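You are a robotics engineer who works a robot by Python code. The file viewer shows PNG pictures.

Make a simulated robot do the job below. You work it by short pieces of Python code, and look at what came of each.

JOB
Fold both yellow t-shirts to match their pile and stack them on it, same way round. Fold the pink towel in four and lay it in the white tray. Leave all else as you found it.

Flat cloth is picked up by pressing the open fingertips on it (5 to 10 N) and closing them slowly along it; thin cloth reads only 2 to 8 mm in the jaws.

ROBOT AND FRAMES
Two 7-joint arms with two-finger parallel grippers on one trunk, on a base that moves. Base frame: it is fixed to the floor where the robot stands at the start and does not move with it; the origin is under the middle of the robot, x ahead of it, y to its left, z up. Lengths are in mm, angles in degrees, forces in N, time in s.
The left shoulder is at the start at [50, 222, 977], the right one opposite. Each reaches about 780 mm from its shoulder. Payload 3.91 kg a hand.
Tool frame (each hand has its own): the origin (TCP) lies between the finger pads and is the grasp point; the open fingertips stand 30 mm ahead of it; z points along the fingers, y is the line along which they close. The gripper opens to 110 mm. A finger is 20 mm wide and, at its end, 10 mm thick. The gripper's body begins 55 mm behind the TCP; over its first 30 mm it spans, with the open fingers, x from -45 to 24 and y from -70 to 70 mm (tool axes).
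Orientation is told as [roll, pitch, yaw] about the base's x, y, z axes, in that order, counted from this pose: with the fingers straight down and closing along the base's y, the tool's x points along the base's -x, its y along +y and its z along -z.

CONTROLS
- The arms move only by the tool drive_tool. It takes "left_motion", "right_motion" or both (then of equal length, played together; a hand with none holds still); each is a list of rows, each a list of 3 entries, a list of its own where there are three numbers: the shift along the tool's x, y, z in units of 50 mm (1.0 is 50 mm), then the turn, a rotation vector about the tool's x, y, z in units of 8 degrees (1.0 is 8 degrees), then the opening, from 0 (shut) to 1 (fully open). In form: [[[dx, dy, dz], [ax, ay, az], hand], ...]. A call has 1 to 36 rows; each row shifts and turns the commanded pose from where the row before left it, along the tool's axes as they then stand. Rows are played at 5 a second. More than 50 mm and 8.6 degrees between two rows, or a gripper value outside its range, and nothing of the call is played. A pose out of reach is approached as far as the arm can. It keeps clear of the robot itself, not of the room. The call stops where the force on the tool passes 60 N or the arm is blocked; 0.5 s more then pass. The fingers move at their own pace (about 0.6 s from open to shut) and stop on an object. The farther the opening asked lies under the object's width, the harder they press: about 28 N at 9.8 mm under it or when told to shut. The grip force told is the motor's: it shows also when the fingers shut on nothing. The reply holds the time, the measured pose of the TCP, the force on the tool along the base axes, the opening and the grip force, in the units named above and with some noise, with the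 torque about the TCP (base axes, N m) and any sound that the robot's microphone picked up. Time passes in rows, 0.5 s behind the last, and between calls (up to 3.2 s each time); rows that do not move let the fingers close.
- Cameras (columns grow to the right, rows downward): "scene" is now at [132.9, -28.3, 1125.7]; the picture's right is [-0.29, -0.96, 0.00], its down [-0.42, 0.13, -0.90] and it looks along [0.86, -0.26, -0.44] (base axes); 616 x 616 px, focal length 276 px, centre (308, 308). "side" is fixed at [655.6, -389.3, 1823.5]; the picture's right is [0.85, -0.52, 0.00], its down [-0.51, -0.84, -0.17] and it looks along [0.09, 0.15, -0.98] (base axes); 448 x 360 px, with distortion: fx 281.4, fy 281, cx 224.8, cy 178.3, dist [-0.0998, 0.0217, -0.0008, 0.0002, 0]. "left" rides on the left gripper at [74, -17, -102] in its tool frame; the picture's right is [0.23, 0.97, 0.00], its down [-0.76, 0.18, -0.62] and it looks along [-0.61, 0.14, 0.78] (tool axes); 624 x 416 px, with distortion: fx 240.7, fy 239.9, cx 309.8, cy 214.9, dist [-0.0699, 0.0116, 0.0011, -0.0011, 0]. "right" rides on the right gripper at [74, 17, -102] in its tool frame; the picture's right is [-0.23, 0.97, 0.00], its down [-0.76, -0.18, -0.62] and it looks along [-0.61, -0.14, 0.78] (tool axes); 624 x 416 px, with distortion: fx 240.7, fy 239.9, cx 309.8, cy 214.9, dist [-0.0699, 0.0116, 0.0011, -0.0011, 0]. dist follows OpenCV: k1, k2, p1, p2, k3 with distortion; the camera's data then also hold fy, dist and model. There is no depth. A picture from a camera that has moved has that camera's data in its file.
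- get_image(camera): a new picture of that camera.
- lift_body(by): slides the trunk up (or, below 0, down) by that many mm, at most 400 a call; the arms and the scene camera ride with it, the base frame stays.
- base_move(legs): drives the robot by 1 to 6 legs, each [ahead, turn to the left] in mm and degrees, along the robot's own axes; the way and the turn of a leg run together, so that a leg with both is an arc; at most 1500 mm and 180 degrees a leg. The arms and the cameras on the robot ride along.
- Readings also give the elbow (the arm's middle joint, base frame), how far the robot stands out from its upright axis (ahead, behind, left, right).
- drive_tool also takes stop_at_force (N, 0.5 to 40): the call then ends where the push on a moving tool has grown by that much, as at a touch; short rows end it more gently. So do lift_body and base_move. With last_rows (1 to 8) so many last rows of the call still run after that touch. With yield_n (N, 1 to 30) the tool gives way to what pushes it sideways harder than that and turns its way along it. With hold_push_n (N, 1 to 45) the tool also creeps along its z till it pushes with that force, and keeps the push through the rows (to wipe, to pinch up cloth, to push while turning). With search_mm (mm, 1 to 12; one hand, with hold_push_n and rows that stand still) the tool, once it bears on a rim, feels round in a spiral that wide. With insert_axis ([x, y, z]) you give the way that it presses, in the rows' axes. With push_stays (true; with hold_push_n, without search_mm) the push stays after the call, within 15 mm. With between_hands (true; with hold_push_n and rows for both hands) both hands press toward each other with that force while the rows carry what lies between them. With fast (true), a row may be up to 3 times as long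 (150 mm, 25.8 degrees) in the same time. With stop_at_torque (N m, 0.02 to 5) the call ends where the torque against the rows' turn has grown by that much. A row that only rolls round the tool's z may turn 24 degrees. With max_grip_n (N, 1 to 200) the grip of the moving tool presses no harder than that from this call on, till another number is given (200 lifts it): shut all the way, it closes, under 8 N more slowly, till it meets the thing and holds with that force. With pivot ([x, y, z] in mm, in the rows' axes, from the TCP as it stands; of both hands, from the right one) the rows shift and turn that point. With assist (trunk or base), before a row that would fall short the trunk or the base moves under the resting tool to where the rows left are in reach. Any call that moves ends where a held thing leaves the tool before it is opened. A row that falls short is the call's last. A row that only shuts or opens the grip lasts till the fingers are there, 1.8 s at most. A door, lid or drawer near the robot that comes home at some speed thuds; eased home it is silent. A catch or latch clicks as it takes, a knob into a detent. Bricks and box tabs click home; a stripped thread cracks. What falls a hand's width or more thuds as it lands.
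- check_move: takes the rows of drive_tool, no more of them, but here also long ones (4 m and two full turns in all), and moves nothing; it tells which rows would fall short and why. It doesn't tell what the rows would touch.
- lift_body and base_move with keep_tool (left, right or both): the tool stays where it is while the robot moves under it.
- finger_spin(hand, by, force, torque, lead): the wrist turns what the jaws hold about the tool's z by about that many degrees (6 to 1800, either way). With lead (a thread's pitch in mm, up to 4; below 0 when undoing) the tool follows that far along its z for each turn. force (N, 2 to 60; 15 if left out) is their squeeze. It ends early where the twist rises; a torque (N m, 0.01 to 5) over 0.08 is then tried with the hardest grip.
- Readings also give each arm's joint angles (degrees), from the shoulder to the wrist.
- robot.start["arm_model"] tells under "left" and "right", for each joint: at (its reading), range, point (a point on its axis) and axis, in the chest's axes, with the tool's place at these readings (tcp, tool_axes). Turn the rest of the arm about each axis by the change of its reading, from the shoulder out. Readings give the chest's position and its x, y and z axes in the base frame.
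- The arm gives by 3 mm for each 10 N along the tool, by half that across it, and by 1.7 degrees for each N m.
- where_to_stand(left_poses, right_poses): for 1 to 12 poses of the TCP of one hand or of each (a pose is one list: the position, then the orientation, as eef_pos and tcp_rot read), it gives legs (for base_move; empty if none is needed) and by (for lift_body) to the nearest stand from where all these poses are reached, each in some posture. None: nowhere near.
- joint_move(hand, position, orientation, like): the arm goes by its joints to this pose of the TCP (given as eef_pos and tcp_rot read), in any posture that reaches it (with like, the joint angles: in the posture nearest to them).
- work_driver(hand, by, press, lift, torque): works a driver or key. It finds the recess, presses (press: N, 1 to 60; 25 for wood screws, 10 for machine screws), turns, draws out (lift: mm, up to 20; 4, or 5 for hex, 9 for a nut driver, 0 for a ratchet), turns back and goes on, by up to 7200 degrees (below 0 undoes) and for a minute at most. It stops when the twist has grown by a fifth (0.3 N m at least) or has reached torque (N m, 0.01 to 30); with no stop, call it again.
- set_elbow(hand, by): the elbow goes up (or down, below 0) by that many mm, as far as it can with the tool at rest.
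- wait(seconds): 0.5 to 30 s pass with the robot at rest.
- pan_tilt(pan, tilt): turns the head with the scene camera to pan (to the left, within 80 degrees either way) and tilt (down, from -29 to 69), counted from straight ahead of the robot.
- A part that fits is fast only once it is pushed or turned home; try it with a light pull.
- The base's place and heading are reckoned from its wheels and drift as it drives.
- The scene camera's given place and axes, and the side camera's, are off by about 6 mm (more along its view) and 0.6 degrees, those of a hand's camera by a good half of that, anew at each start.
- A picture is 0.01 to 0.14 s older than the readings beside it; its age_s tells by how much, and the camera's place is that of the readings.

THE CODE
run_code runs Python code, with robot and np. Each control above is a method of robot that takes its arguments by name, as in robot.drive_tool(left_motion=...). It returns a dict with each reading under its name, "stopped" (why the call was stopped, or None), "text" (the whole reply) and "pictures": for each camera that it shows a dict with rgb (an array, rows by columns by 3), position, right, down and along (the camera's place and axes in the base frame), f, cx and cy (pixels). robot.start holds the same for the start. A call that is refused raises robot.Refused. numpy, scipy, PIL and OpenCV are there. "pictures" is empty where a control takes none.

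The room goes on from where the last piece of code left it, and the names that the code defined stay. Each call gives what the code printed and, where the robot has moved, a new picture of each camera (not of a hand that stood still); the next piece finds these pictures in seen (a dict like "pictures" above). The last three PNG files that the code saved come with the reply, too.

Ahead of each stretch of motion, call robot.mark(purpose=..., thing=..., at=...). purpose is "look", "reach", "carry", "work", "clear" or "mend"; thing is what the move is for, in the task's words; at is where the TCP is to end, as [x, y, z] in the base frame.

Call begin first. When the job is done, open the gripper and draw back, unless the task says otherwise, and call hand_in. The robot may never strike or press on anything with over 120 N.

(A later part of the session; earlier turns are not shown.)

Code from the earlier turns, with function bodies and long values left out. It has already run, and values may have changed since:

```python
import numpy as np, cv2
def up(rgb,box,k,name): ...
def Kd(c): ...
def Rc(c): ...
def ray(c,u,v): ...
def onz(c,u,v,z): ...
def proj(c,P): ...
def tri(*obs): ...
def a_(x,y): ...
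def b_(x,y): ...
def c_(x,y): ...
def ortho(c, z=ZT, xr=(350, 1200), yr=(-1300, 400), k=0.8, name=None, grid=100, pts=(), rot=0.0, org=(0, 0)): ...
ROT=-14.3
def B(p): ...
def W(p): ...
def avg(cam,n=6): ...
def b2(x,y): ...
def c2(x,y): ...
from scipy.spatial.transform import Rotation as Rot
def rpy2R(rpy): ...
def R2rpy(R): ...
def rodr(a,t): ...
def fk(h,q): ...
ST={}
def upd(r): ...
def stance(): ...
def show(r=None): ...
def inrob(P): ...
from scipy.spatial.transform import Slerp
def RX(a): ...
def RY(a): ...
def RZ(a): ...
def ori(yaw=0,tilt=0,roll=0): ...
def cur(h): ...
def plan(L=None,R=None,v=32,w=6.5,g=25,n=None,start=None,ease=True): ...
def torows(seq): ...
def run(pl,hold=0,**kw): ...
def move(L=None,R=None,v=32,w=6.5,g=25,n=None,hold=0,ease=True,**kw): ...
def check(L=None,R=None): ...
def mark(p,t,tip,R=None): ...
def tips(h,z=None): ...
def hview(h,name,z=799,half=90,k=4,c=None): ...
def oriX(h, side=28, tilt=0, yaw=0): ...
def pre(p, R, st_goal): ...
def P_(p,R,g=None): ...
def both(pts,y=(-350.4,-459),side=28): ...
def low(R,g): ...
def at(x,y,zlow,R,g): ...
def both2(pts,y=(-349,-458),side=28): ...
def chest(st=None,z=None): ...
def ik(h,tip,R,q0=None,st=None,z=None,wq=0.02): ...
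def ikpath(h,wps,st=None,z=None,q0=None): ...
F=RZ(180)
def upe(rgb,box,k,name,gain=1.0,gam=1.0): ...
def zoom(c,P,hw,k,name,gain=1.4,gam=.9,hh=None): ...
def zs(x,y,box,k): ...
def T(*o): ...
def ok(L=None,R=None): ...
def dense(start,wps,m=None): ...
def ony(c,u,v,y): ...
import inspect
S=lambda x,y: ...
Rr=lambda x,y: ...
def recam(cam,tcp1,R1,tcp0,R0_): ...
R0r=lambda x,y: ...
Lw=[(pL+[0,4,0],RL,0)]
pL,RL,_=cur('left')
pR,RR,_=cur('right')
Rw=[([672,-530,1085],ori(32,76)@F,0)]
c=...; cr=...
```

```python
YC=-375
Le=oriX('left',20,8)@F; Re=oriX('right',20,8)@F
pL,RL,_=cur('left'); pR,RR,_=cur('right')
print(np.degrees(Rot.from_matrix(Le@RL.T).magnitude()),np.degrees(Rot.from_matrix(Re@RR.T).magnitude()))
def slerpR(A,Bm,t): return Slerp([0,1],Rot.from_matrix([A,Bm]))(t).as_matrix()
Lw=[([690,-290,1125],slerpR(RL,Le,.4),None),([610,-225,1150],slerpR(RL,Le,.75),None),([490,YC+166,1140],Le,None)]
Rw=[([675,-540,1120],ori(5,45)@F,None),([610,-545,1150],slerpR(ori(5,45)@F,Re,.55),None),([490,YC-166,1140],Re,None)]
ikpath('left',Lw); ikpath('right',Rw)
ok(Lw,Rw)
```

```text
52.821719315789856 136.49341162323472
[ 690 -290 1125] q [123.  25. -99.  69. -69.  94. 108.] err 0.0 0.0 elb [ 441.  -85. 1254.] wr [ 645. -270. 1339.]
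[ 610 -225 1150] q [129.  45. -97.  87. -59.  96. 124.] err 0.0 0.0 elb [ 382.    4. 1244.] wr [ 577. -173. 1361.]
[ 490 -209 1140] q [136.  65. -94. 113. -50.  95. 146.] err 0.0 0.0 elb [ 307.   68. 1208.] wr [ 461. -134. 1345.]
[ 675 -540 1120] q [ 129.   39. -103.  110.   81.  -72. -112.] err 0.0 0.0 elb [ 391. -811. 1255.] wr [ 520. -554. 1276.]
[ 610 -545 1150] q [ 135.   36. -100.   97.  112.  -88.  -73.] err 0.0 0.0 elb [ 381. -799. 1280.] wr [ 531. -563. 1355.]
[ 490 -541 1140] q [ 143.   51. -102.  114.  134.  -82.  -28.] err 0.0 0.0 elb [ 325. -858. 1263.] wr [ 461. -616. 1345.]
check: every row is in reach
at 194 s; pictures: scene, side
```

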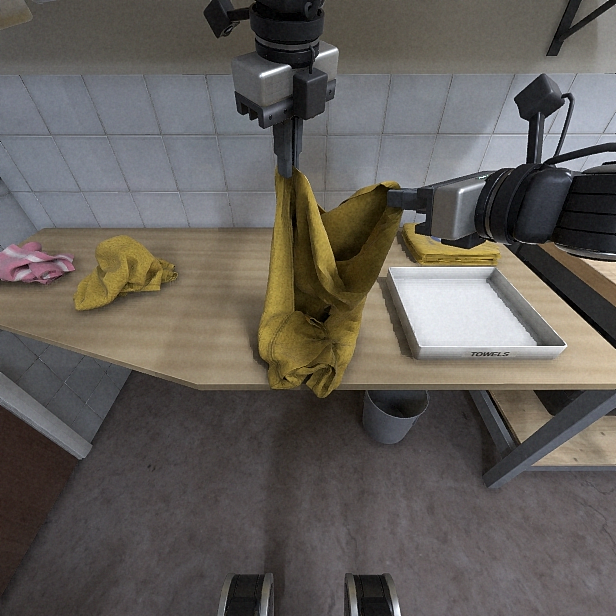

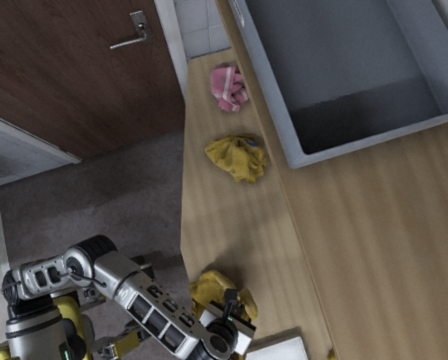

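```python
Le=oriX('left',22,8); Re=oriX('right',22,8)
Lw=[([690,-290,1125],slerpR(RL,Le,.35),None),([610,-225,1150],slerpR(RL,Le,.72),None),([490,YC+166,1135],Le,None)]
Rw=[([680,-540,1115],ori(62,78)@F,None),([610,-545,1150],oriX('right',50,12),None),([490,YC-166,1135],Re,None)]
ikpath('left',Lw); ikpath('right',Rw,q0=np.array([100,60,-95,120,0,5,-80.]))
if ok(Lw,Rw):
    mark('mend','yellow t-shirt',[490,YC-166,1135],Re)
    r=move(Lw,Rw,w=7,max_grip_n=200)
```

```text
[ 690 -290 1125] q [122.  33. -94.  84. -78.  86.  50.] err 0.0 0.0 elb [ 430.  -50. 1240.] wr [ 606. -261. 1326.]
[ 610 -225 1150] q [120.  52. -83.  96. -67.  93.  -2.] err 0.0 0.0 elb [ 377.   29. 1207.] wr [ 548. -155. 1349.]
[ 490 -209 1135] q [120.  66. -75. 114. -53.  99. -31.] err 0.0 0.0 elb [ 325.   71. 1178.] wr [ 462. -127. 1337.]
[ 680 -540 1115] q [ 116.   63. -112.  104.  -14.   26.  -67.] err 0.0 0.0 elb [ 341. -894. 1164.] wr [ 579. -730. 1161.]
[ 610 -545 1150] q [ 134.   54. -115.   94.  -28.   63.  -65.] err 0.0 0.0 elb [ 343. -867. 1231.] wr [ 581. -714. 1288.]
[ 490 -541 1135] q [ 156.   50. -120.  115.  -38.   74.  -36.] err 0.0 0.0 elb [ 292. -853. 1290.] wr [ 462. -623. 1337.]
check: every row is in reach
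t 200.9 stop None stance [ 153.7 -414.3   -0.4] chest z 1105.4
  left p [ 484.5 -198.8 1160.7] rpyB [-8.7 22.1 86.8] F [ 1.1 -4.5 -0.4] gap 2.9 gf 28.2 elb [ 321.    72.5 1178. ] q [121.  67. -76. 115. -53.  98. -31.]
  right p [ 486.3 -552.1 1163.4] rpyB [  8.8  21.9 -86.6] F [2.2 2.4 0.6] gap 2.5 gf 27.9 elb [ 301.1 -857.2 1282. ] q [ 154.   51. -116.  116.  -40.   75.  -34.]
  tip left [ 488.4 -210.2 1133.2] err [-1.6 -1.2 -1.8] ang 0.3 rows 21
  tip right [ 490.3 -540.8 1135.9] err [0.3 0.2 0.9] ang 0.2 rows 21
["left joints allow a turn about the tool's z of: [150.0, -210.0]", "right joints allow a turn about the tool's z of: [210.0, -150.0]", 'stops so far: 1']
at 201 s; pictures: scene, right, left, side
```

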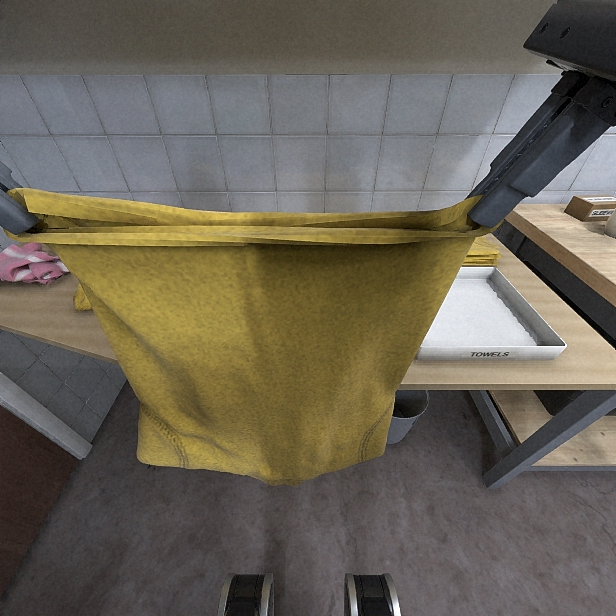

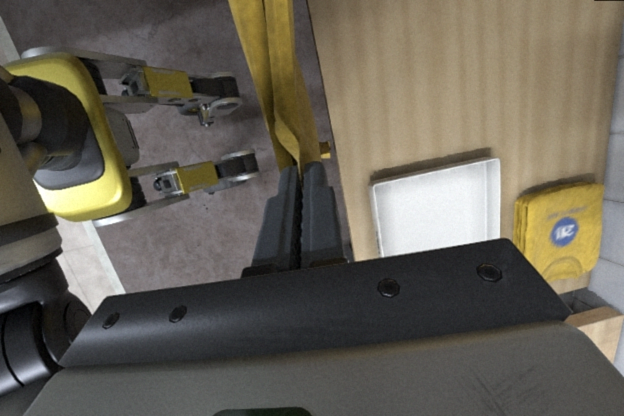

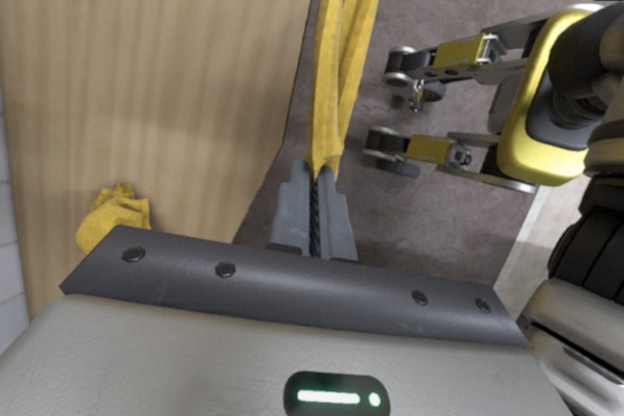

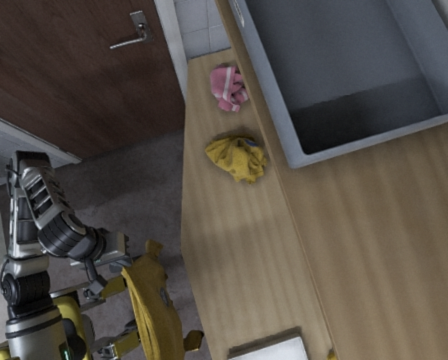

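```python
c=avg('scene',6); cs=avg('side',8); cr=avg('right',6)
upe(c['rgb'],(90,330,430,510),3,'/tmp/z1.png',1.5,0.9)
upe(cs['rgb'],(100,220,240,360),6,'/tmp/z2.png',1.6,0.9)
upe(cr['rgb'],(230,0,380,200),4,'/tmp/z3.png',1.5,0.9)
```

```text
at 205 s; pictures: z1.png, z2.png, z3.png
```

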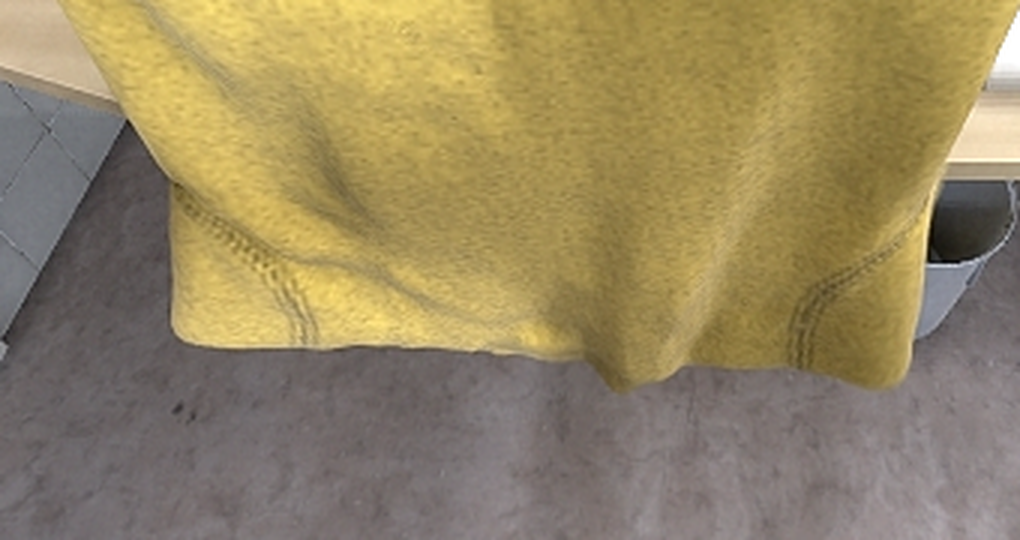

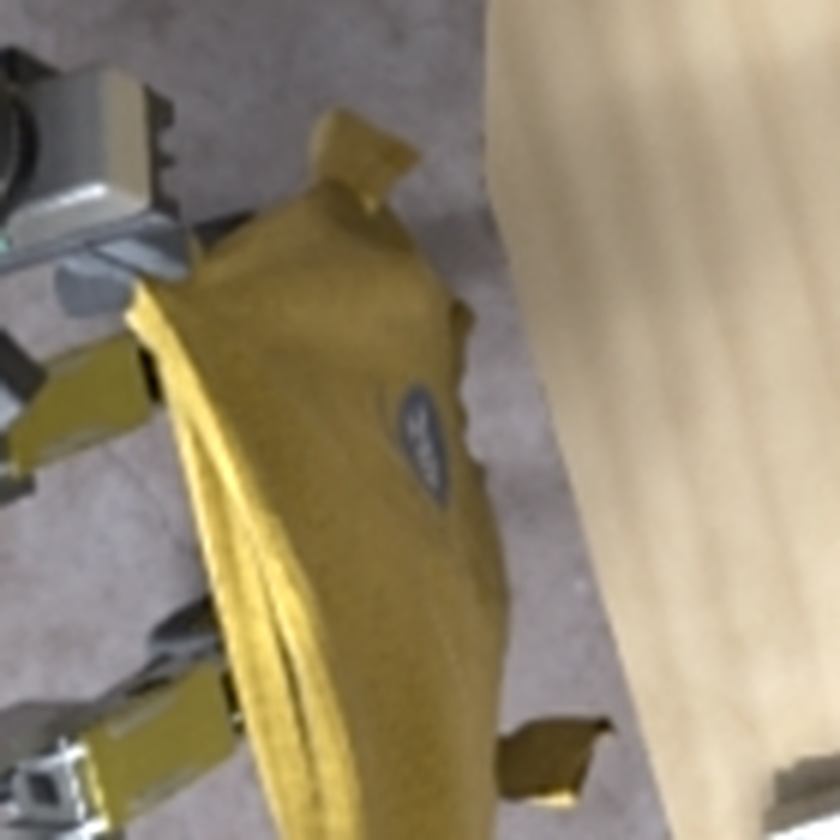

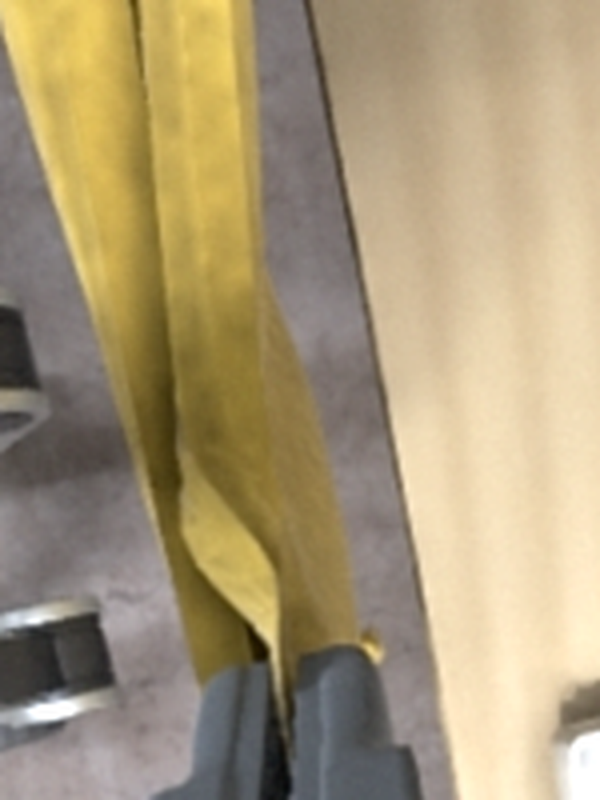

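```python
c=avg('scene',6)
upe(c['rgb'],(380,250,600,400),4,'/tmp/z1.png',1.2,1.0)
for u,v,z in ((418,346,838),(566,345,838),(497,267,838),(388,267,838),(418,358,800),(450,384,800),(600,383,800),(200,384,800),(100,357,800),(10,330,800)):
    print((u,v),B(onz(c,u,v,z)))
names=[k for k,v in globals().items() if not k.startswith('_') and not callable(v) and not inspect.ismodule(v)]
print(names)
```

```text
(418, 346) [ 611.5 -618.9  838. ]
(566, 345) [ 612.2 -891.1  838. ]
(497, 267) [ 867.9 -895.9  838. ]
(388, 267) [ 869.6 -621.1  838. ]
(418, 358) [ 613.5 -629.6  800. ]
(450, 384) [ 556.  -669.1  800. ]
(600, 383) [ 556.4 -936.5  800. ]
(200, 384) [ 558.7 -226.   800. ]
(100, 357) [619.7 -15.8 800. ]
(10, 330) [692.7 214.9 800. ]
['robot', 'seen', 's', 'k', 'v', 'S0', 'sc', 'sd', 'ZT', 'r', 'c1', 'ROT', 'cr', 'u', 'r_', 'o', 'P', 'e', 'cs', 'AM', 'R0', 'h', 'p', 'R', 'pts', 'q', 'z', 'ST', 'RW2B', 'cl', 'st', 'nm', 'c2a', 'c2b', 'cl2', 'cr2', 'c3', 'cl3', 'cr3', 'GO', 'Lw', 'Rw', 'pl_', 'pr_', 'c', 'goal', 'L_', 'R_', 'L2', 'R2', 'Rp', 'PL', 'F', 'PL2', 'yw', 'Rp2', 'cpile', 'uv', 'Rl', 'Ls', 'cS', 'cL', 'cR', 'cD', 'bs', 'bl', 'br', 'Rs', 'Ls2', 'Rg', 'Rw2', 'cam', 'Ra', 'Rb', 'Lw2', 'yaw', 'tl', 'g', 'sx', 'Lp', 'p1', 'R1', 'R0p', 'tcp0', 'tcp1', 'Rw_', 'cr0', 'pL', 'RL', 'pR', 'RR', 'YC', 'Le', 'Re']
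at 206 s; pictures: z1.png
```

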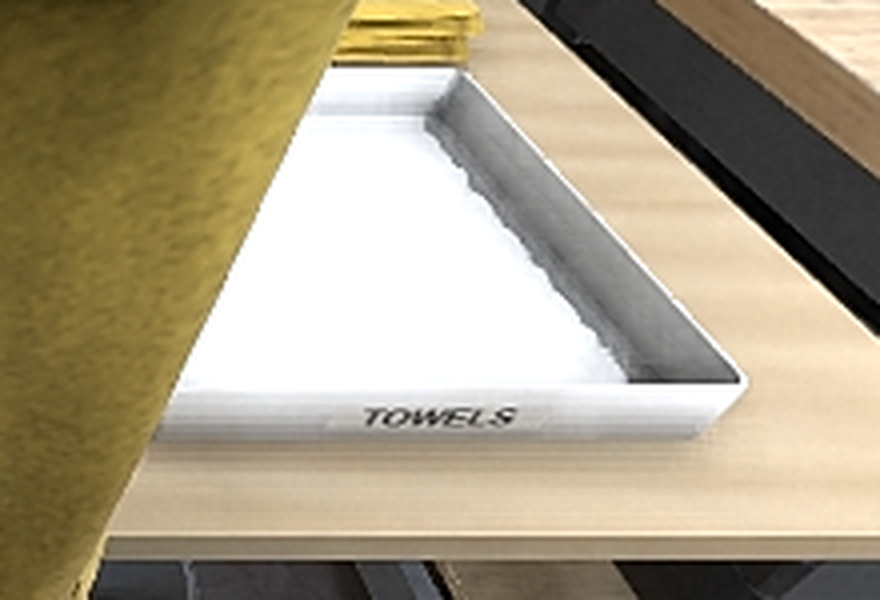

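```python
for u,v in ((178,277),(172,283),(160,291),(120,297),(78,309),(175,265)):
    print((u,v),B(onz(c,u,v,800)))
YC=-335
qL=np.array(ST['left_joint angles']); qR=np.array(ST['right_joint angles'])
st=np.array([396,-350,0.])
Ld=oriX('left',18,22); Rd=oriX('right',18,22)
print('phase1'); ikpath('left',[([770,YC+165,824],Ld)],q0=qL); ikpath('right',[([770,YC-165,824],Rd)],q0=qR)
print('phase3'); ikpath('left',[([1052,YC+165,815],Ld)],st=st,q0=qL); ikpath('right',[([1052,YC-165,815],Rd)],st=st,q0=qR)
print('left fold'); ikpath('left',[([1055,YC+170,803],ori(0,20)),([1055,YC+10,823],ori(0,20,22))],st=st,q0=qL); ikpath('right',[([685,YC+260,803],ori(0,0)@F),([685,YC-70,815],ori(0,0,22)@F)],st=st,q0=qR)
print('right fold'); ikpath('right',[([1055,YC-170,803],ori(0,20)@F),([1055,YC-10,823],ori(0,20,-22)@F)],st=st,q0=qR); ikpath('left',[([685,YC-260,803],ori(0,0)@F),([685,YC+70,815],ori(0,0,-22)@F)],st=st,q0=qL)
```

```text
(178, 277) [882.9 -76.2 800. ]
(172, 283) [856.6 -69.8 800. ]
(160, 291) [823.8 -51.8 800. ]
(120, 297) [801.1  35.8 800. ]
(78, 309) [758.4 111.  800. ]
(175, 265) [940.2 -48.2 800. ]
phase1
[ 770 -170  824] q [ 82.  45. -95.  70. -83.  52. -72.] err 0.0 0.0 elb [ 429.    3. 1074.] wr [ 692. -102. 1018.]
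[ 770 -500  824] q [ 101.   19. -129.   70.  -66.   34.  -53.] err 0.0 0.0 elb [ 485. -722. 1148.] wr [ 692. -568. 1018.]
phase3
[1052 -170  815] q [ 82.  30. -95.  55. -82.  52. -71.] err 0.0 0.0 elb [ 711.    3. 1066.] wr [ 974. -102. 1009.]
[1052 -500  815] q [  94.   23. -123.   56.  -57.   40.  -73.] err 0.0 0.0 elb [ 727. -673. 1116.] wr [ 974. -568. 1009.]
left fold
[1055 -165  803] q [  87.   21. -106.   52.  -94.   58. -144.] err 0.0 0.0 elb [ 730.  -40. 1084.] wr [ 980. -165. 1010.]
[1055 -325  823] q [  81.  -22.  -96.   10. -118.   73. -146.] err 9.6 3.3 elb [ 711. -258. 1060.] wr [ 962. -391. 1015.]
[685 -75 803] q [  70.  -22.  -90.   74. -111.   79.   96.] err 36.1 13.0 elb [ 698. -442. 1014.] wr [ 688. -154. 1018.]
[ 685 -405  815] q [  67.   46.  -86.  134. -109.   69.   86.] err 0.0 0.0 elb [ 648. -774. 1019.] wr [ 685. -487. 1019.]
right fold
[1055 -505  803] q [ 100.    7. -145.   51.  -54.   42.   32.] err 0.0 0.0 elb [ 741. -598. 1142.] wr [ 980. -505. 1010.]
[1055 -345  823] q [  80.  -22.  -92.   14. -124.   73.   38.] err 16.7 5.8 elb [ 710. -442. 1059.] wr [ 951. -289. 1015.]
[ 685 -595  803] q [  71.  -22.  -90.   75. -110.   84.   96.] err 22.1 8.1 elb [ 699. -258. 1017.] wr [ 687. -546. 1021.]
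[ 685 -265  815] q [  65.   53.  -85.  135. -107.   68.   81.] err 0.0 0.0 elb [ 623.   99. 1027.] wr [ 685. -183. 1019.]
at 206 s; pictures: none, as the robot has not moved
```

```python
Lw=[([545,YC+164-12,990],oriX('left',20,14),None),([630,YC+164,862],oriX('left',18,20),None),([765,YC+164,826],Ld,None)]
Rw=[([545,YC-164-12,990],oriX('right',20,14),None),([630,YC-164,862],oriX('right',18,20),None),([765,YC-164,826],Rd,None)]
if ok(Lw,Rw):
    mark('mend','yellow t-shirt',[765,YC-164,826],Rd)
    r=move(Lw,Rw,v=28)
```

```text
check: every row is in reach
t 209.6 stop None stance [ 153.7 -414.2   -0.3] chest z 1105.2
  left p [ 754.  -162.   854.1] rpyB [-23.1  16.8  82.8] F [ 1.5 -2.6 -0.8] gap 2.9 gf 27.9 elb [ 425.1    8.3 1077. ] q [ 83.  46. -95.  73. -83.  52. -70.]
  right p [ 752.2 -507.   852.4] rpyB [ 22.9  16.7 -82.9] F [-1.5  1.4 -0.9] gap 2.5 gf 28.0 elb [ 482.9 -744.8 1121. ] q [  95.   24. -116.   74.  -81.   41.  -46.]
  tip left [ 764.7 -171.4  827.7] err [-0.3 -0.4  1.7] ang 0.3 rows 18
  tip right [ 762.8 -497.7  825.9] err [-2.2  1.3 -0.1] ang 0.2 rows 18
["left joints allow a turn about the tool's z of: [100.0, -240.0]", "right joints allow a turn about the tool's z of: [230.0, -120.0]", 'stops so far: 1']
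at 210 s; pictures: scene, right, left, side
```

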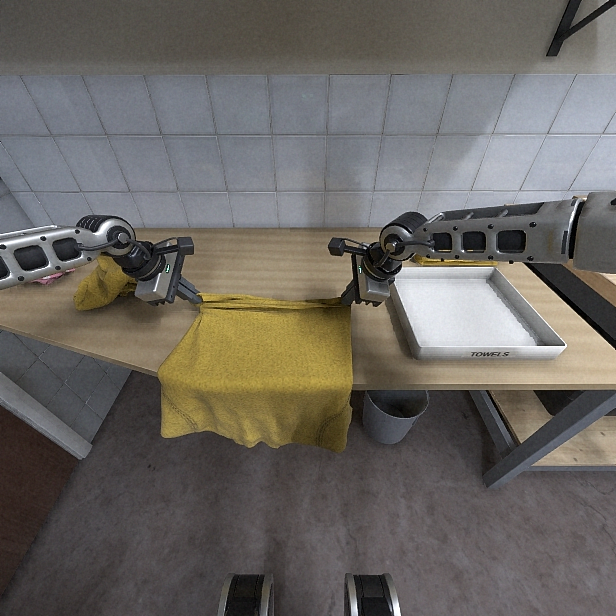

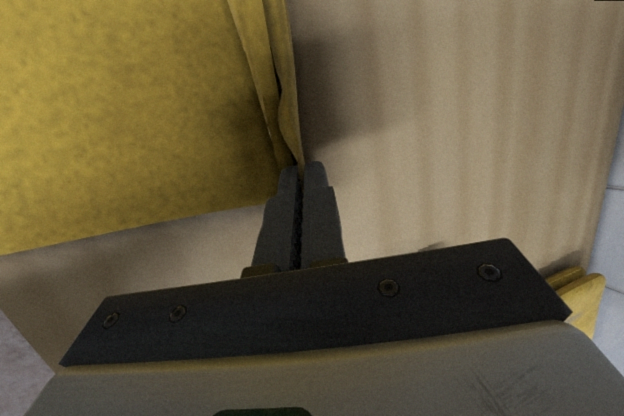

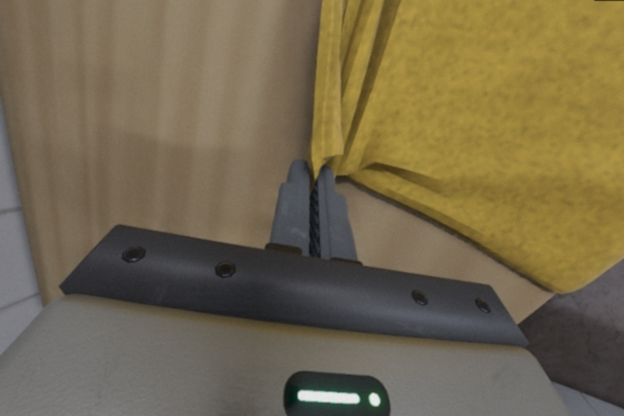

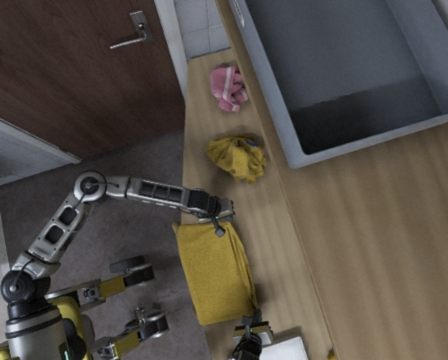

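```python
mark('mend','yellow t-shirt',[1040,YC-164,815],Rd)
r=robot.base_move(legs=[[102,35],[102,-35]],keep_tool='both'); upd(r); show(r)
print(cur('left')[0],cur('right')[0])
```

```text
t 220.4 stop None stance [ 343.8 -355.7   -0.7] chest z 1104.6
  left p [ 750.6 -159.7  854.1] rpyB [-23.2  16.9  83. ] F [ 1.2 -4.2 -2.3] gap 2.9 gf 28.3 elb [ 527.6  132.4 1093. ] q [  87.   69. -105.  127. -114.   50.  -28.]
  right p [ 750.9 -506.   852.5] rpyB [ 22.8  16.8 -82.7] F [-0.5  0.4  0.4] gap 2.5 gf 28.2 elb [ 588.  -800.6 1156. ] q [ 108.   50. -130.  126. -118.   40.   -7.]
[ 761.3 -169.   827.7] [ 761.5 -496.6  826. ]
at 220 s; pictures: scene, left, side
```

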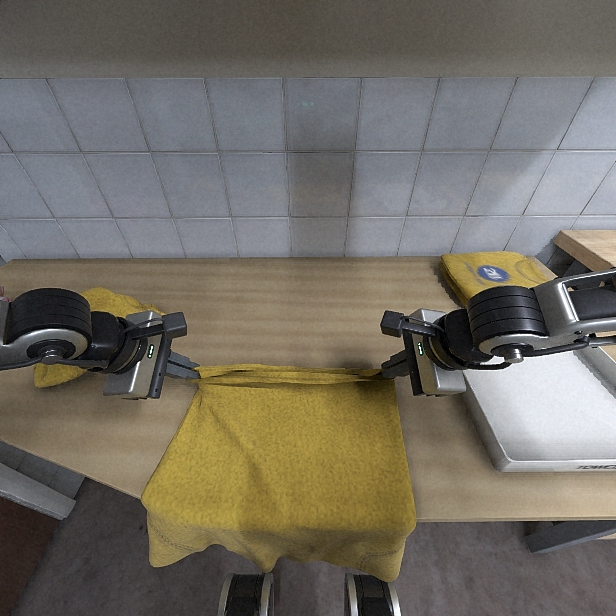

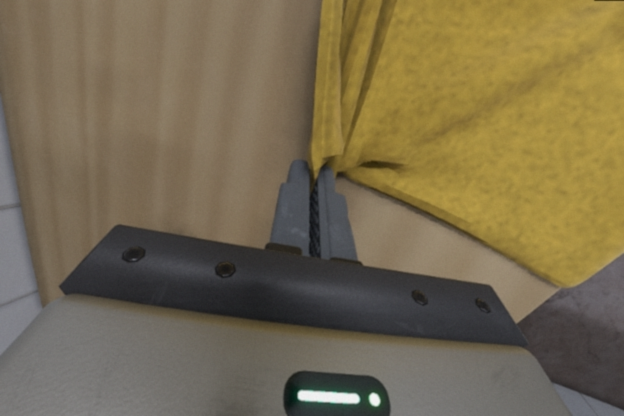

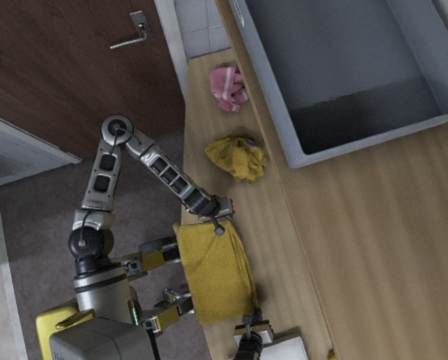

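```python
c=seen['scene']
for u,v,z in ((430,519,800),(600,519,800),(100,483,800),(500,458,838),(300,257,800)):
    print((u,v),B(onz(c,u,v,z)))
Lw=[([990,YC+165,819],Ld,None)];Rw=[([990,YC-163,819],Rd,None)]
if ok(Lw,Rw):
    r=move(Lw,Rw,v=22)
    c=avg('scene',4); ortho(c,800,(480,1180),(-700,50),1.2,'/tmp/o.png',rot=ROT)
```

```text
(430, 519) [ 551.6 -513.6  800. ]
(600, 519) [ 548.6 -726.2  800. ]
(100, 483) [597.4 -79.5 800. ]
(500, 458) [ 607.9 -614.   838. ]
(300, 257) [1169.1 -346.8  800. ]
check: every row is in reach
t 223.6 stop None stance [ 343.8 -355.7   -0.7] chest z 1104.9
  left p [ 979.2 -162.8  846.1] rpyB [-22.9  17.   82.7] F [ 0.6 -2.5 -0.7] gap 2.9 gf 28.2 elb [ 653.8   13.9 1069. ] q [ 82.  35. -95.  62. -83.  52. -69.]
  right p [ 978.6 -505.5  846.7] rpyB [ 23.1  16.8 -83. ] F [-0.7  1.3  0. ] gap 2.5 gf 27.9 elb [ 667.  -697.9 1093. ] q [  89.   26. -108.   61.  -76.   46.  -64.]
  tip left [ 989.8 -172.3  819.7] err [-0.2 -2.3  0.7] ang 0.5 rows 12
  tip right [ 989.3 -496.1  820.3] err [-0.7  1.9  1.3] ang 0.2 rows 12
["left joints allow a turn about the tool's z of: [100.0, -240.0]", "right joints allow a turn about the tool's z of: [250.0, -110.0]", 'stops so far: 1']
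at 224 s; pictures: scene, right, left, side, o.png
```

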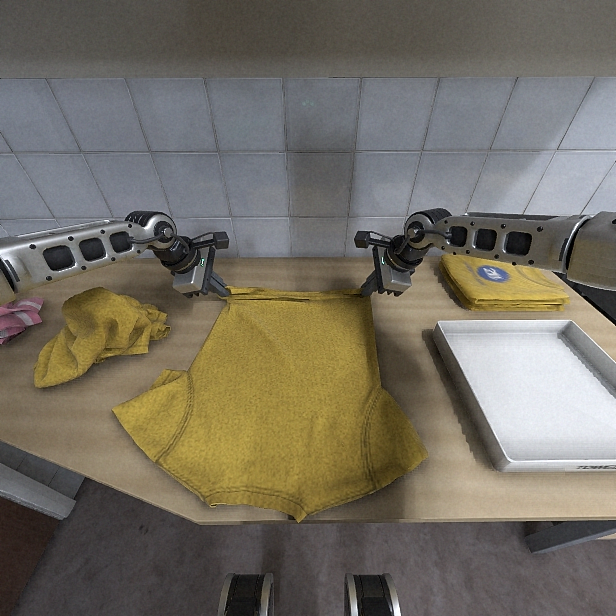

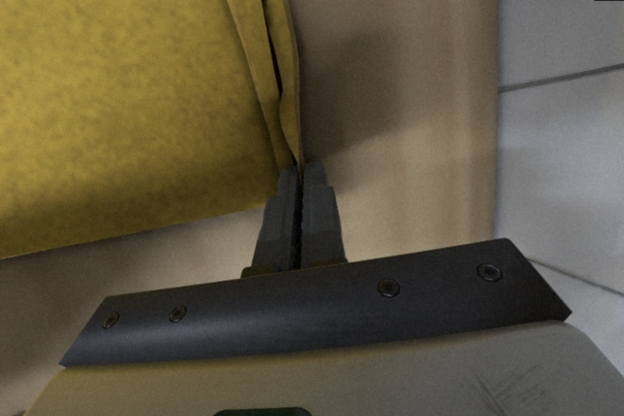

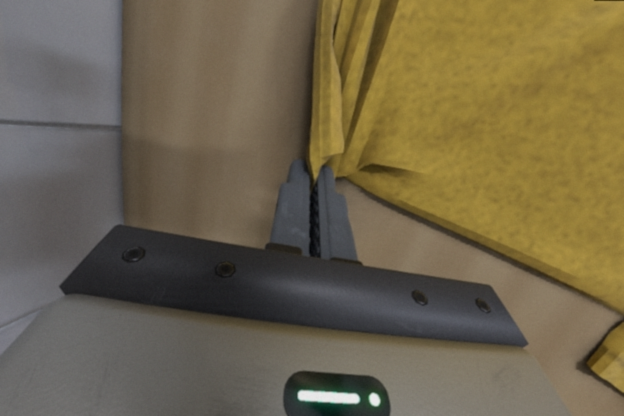

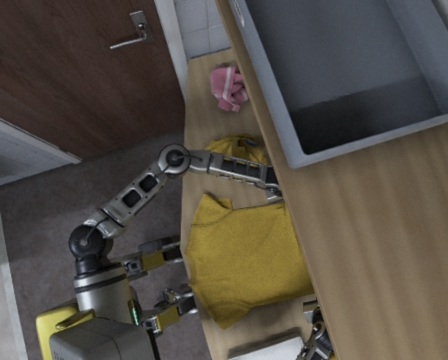

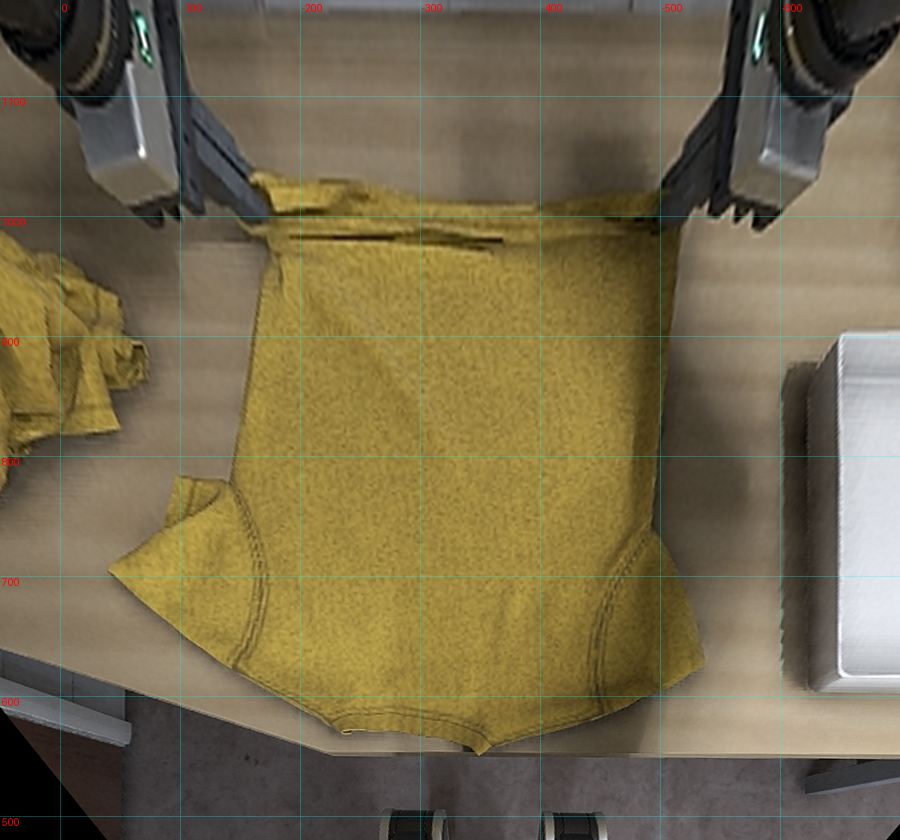

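```python
c=avg('scene',10); cl=avg('left',8); cr=avg('right',8)
upe(c['rgb'],(205,270,385,330),6,'/tmp/z1.png',1.5,1.1)
upe(cl['rgb'],(270,0,470,230),4,'/tmp/z2.png',1.4,1.2)
upe(cr['rgb'],(170,0,370,230),4,'/tmp/z3.png',2.0,1.1)
```

```text
at 224 s; pictures: z1.png, z2.png, z3.png
```

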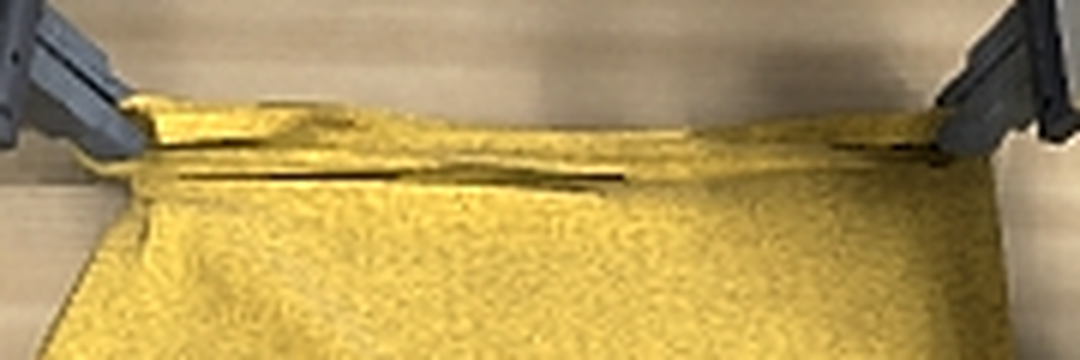

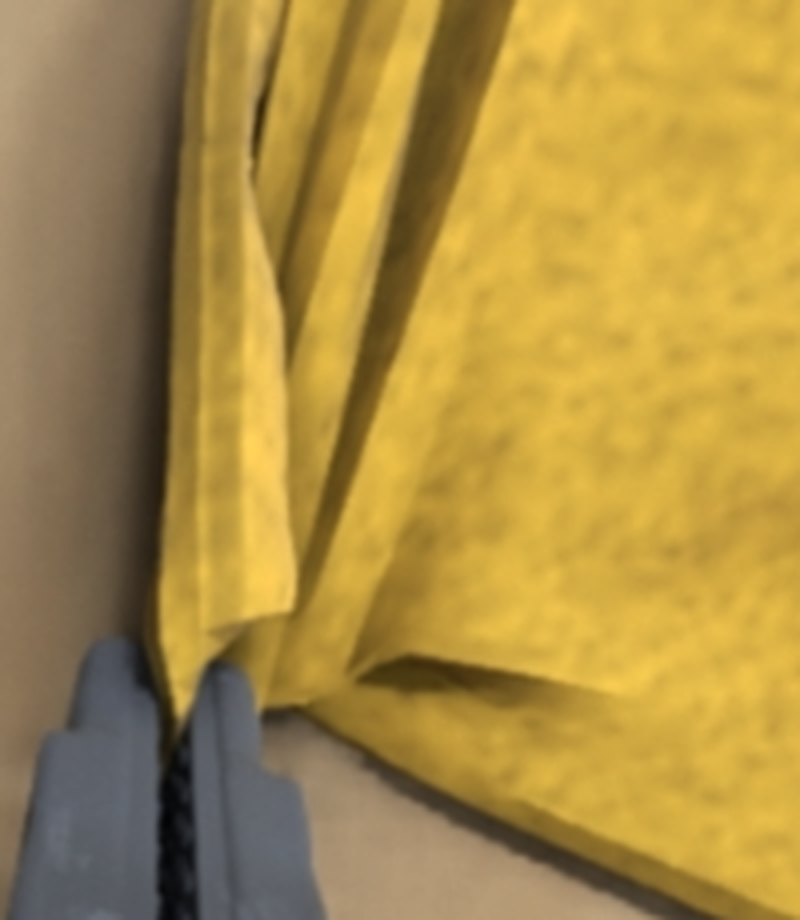

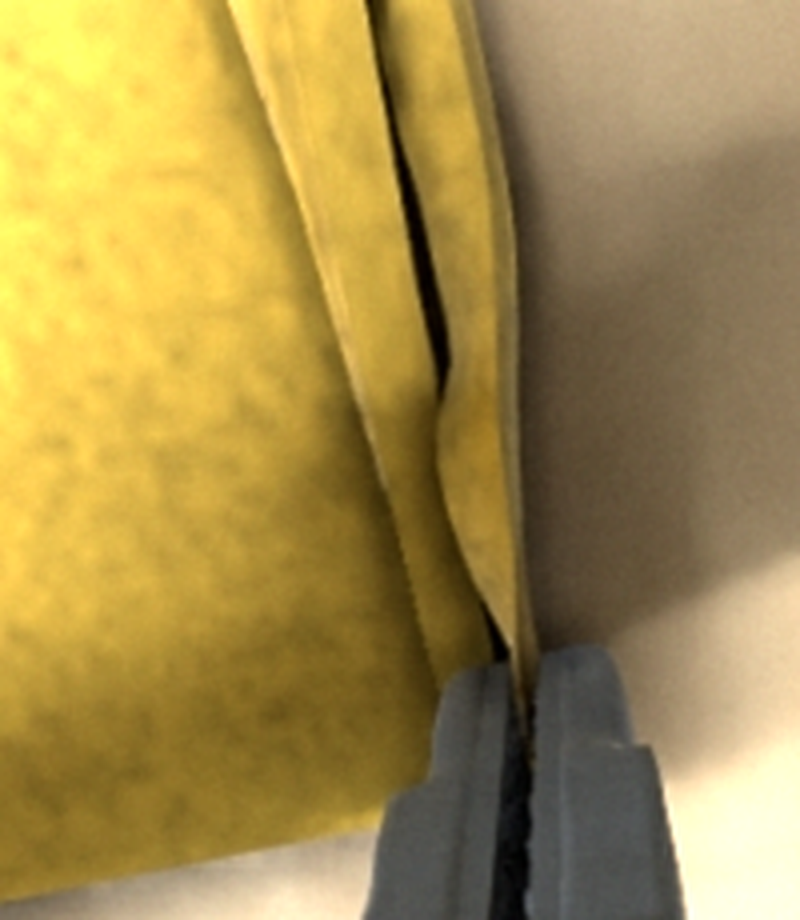

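```python
Lq=oriX('left',14,22); Rq=oriX('right',14,22)
def nearfix(tip,R,g):  # tip centre when opened to g with the near finger left in place
    y=R[:,1]*np.sign(R[0,1]); return np.array(tip,float)+y*g/2
a=np.array([992,YC+163,813.]); b=np.array([1008,YC-162,813.])
Lw=[(a,Lq,0),(nearfix(a,Lq,26),Lq,26),(nearfix(a,Lq,26)+[30,6,-1],Lq,26),(nearfix(a,Lq,26)+[40,14,38],Lq,30)]
Rw=[(b,Rq,0),(nearfix(b,Rq,26),Rq,26),(nearfix(b,Rq,26)+[20,-6,-1],Rq,26),(nearfix(b,Rq,26)+[26,-14,38],Rq,30)]
print([w[0] for w in Lw],low(Lq,26))
if ok(Lw,Rw):
    mark('mend','yellow t-shirt',Rw[-1][0],Rq)
    r=move(Lw[:1],Rw[:1],n=2)
    r=move(Lw[1:],Rw[1:],v=12,g=10)
    c=avg('scene',6); ortho(c,800,(480,1180),(-700,50),1.2,'/tmp/o.png',rot=ROT)
```

```text
[array([ 992., -172.,  813.]), array([1004.1, -172. ,  817.9]), array([1034.1, -166. ,  816.9]), array([1044.1, -158. ,  855.9])] -10.859012405228015
check: every row is in reach
t 224.6 stop None stance [ 343.8 -355.7   -0.7] chest z 1105.5
  left p [ 980.5 -165.   841.1] rpyB [-22.6  13.1  84.4] F [ 1.6 -2.2  1.5] gap 2.9 gf 27.9 elb [ 659.2    5.  1076. ] q [ 84.  33. -99.  62. -86.  51. -64.]
  right p [ 997.1 -503.7  840.7] rpyB [ 22.6  13.4 -84.6] F [-2.4  1.   3.1] gap 2.5 gf 27.8 elb [ 677.6 -670.4 1088. ] q [  88.   20. -108.   52.  -76.   48.  -65.]
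  tip left [ 991.4 -172.4  814.1] err [-0.6 -0.4  1.1] ang 0.3 rows 2
  tip right [1008.  -496.2  813.8] err [-0.   0.8  0.8] ang 0.4 rows 2
["left joints allow a turn about the tool's z of: [110.0, -240.0]", "right joints allow a turn about the tool's z of: [250.0, -100.0]", 'stops so far: 1']
t 227.1 stop None stance [ 343.8 -355.7   -0.7] chest z 1105.4
  left p [1034.1 -148.6  881. ] rpyB [-22.8  12.7  85.2] F [ 1.6  0.4 -0.7] gap 29.8 gf 0.1 elb [ 682.7  -46.8 1083. ] q [ 86.  22. -94.  37. -80.  59. -80.]
  right p [1035.2 -520.5  880.9] rpyB [ 22.4  12.4 -84.7] F [ 1.2 -1.6 -1.8] gap 28.1 gf 0.0 elb [ 687.1 -626.7 1091. ] q [  88.   12. -103.   30.  -71.   57.  -79.]
  tip left [1045.2 -155.6  854. ] err [ 1.2  2.4 -1.8] ang 0.7 rows 10
  tip right [1046.1 -513.5  853.8] err [ 0.  -2.5 -2.1] ang 0.6 rows 10
["left joints allow a turn about the tool's z of: [90.0, -250.0]", "right joints allow a turn about the tool's z of: [250.0, -90.0]", 'stops so far: 1']
at 227 s; pictures: scene, right, left, side, o.png
```

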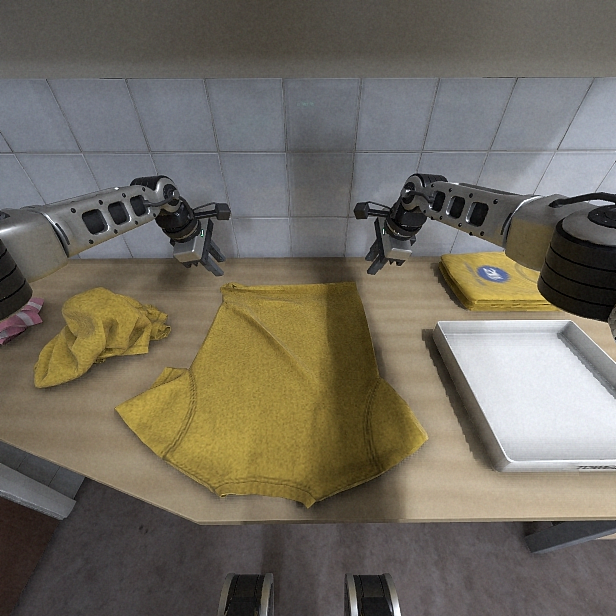

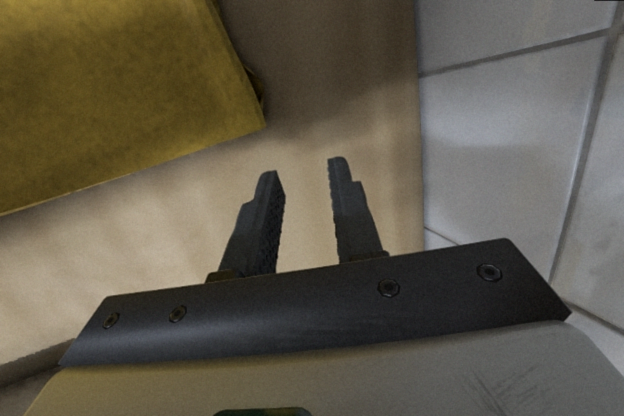

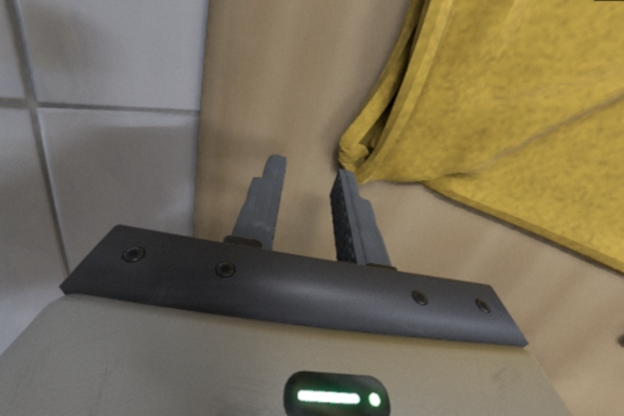

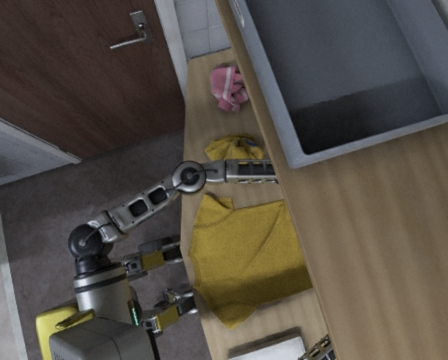

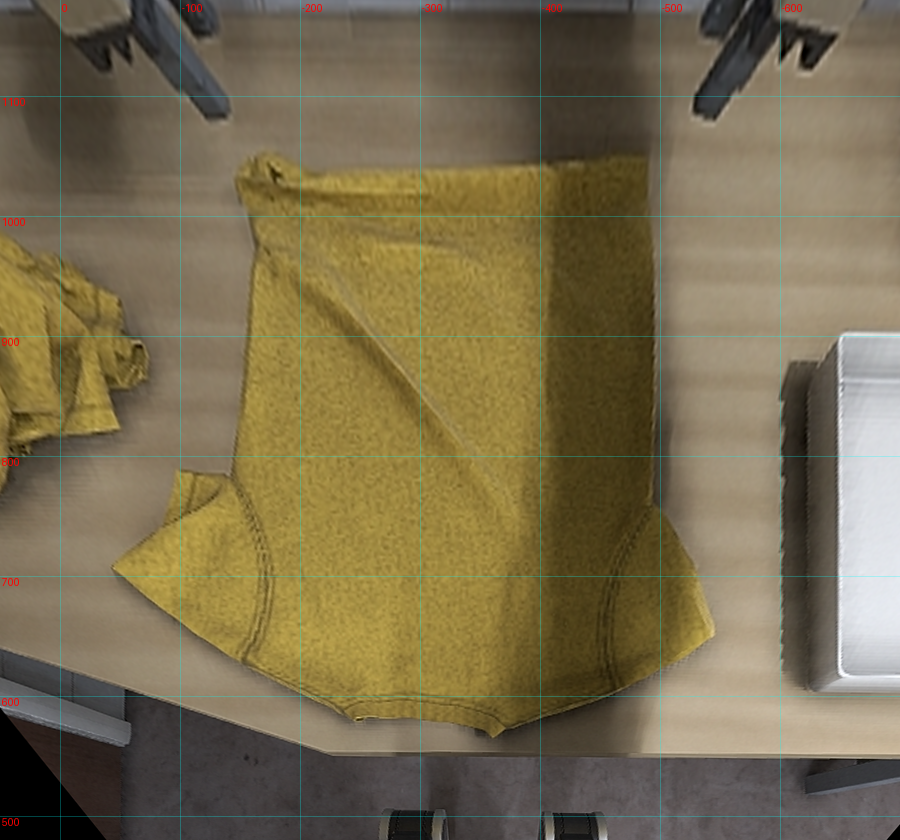

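```python
c=avg('scene',10); cl=avg('left',8); cr=avg('right',8)
upe(cl['rgb'],(310,0,570,260),4,'/tmp/z1.png',1.5,1.2)
ortho(cl,803,(900,1100),(-330,-100),4,'/tmp/z2.png',grid=50,rot=ROT)
upe(c['rgb'],(100,340,440,520),3,'/tmp/z3.png',1.5,1.0)
```

```text
at 227 s; pictures: z1.png, z2.png, z3.png
```

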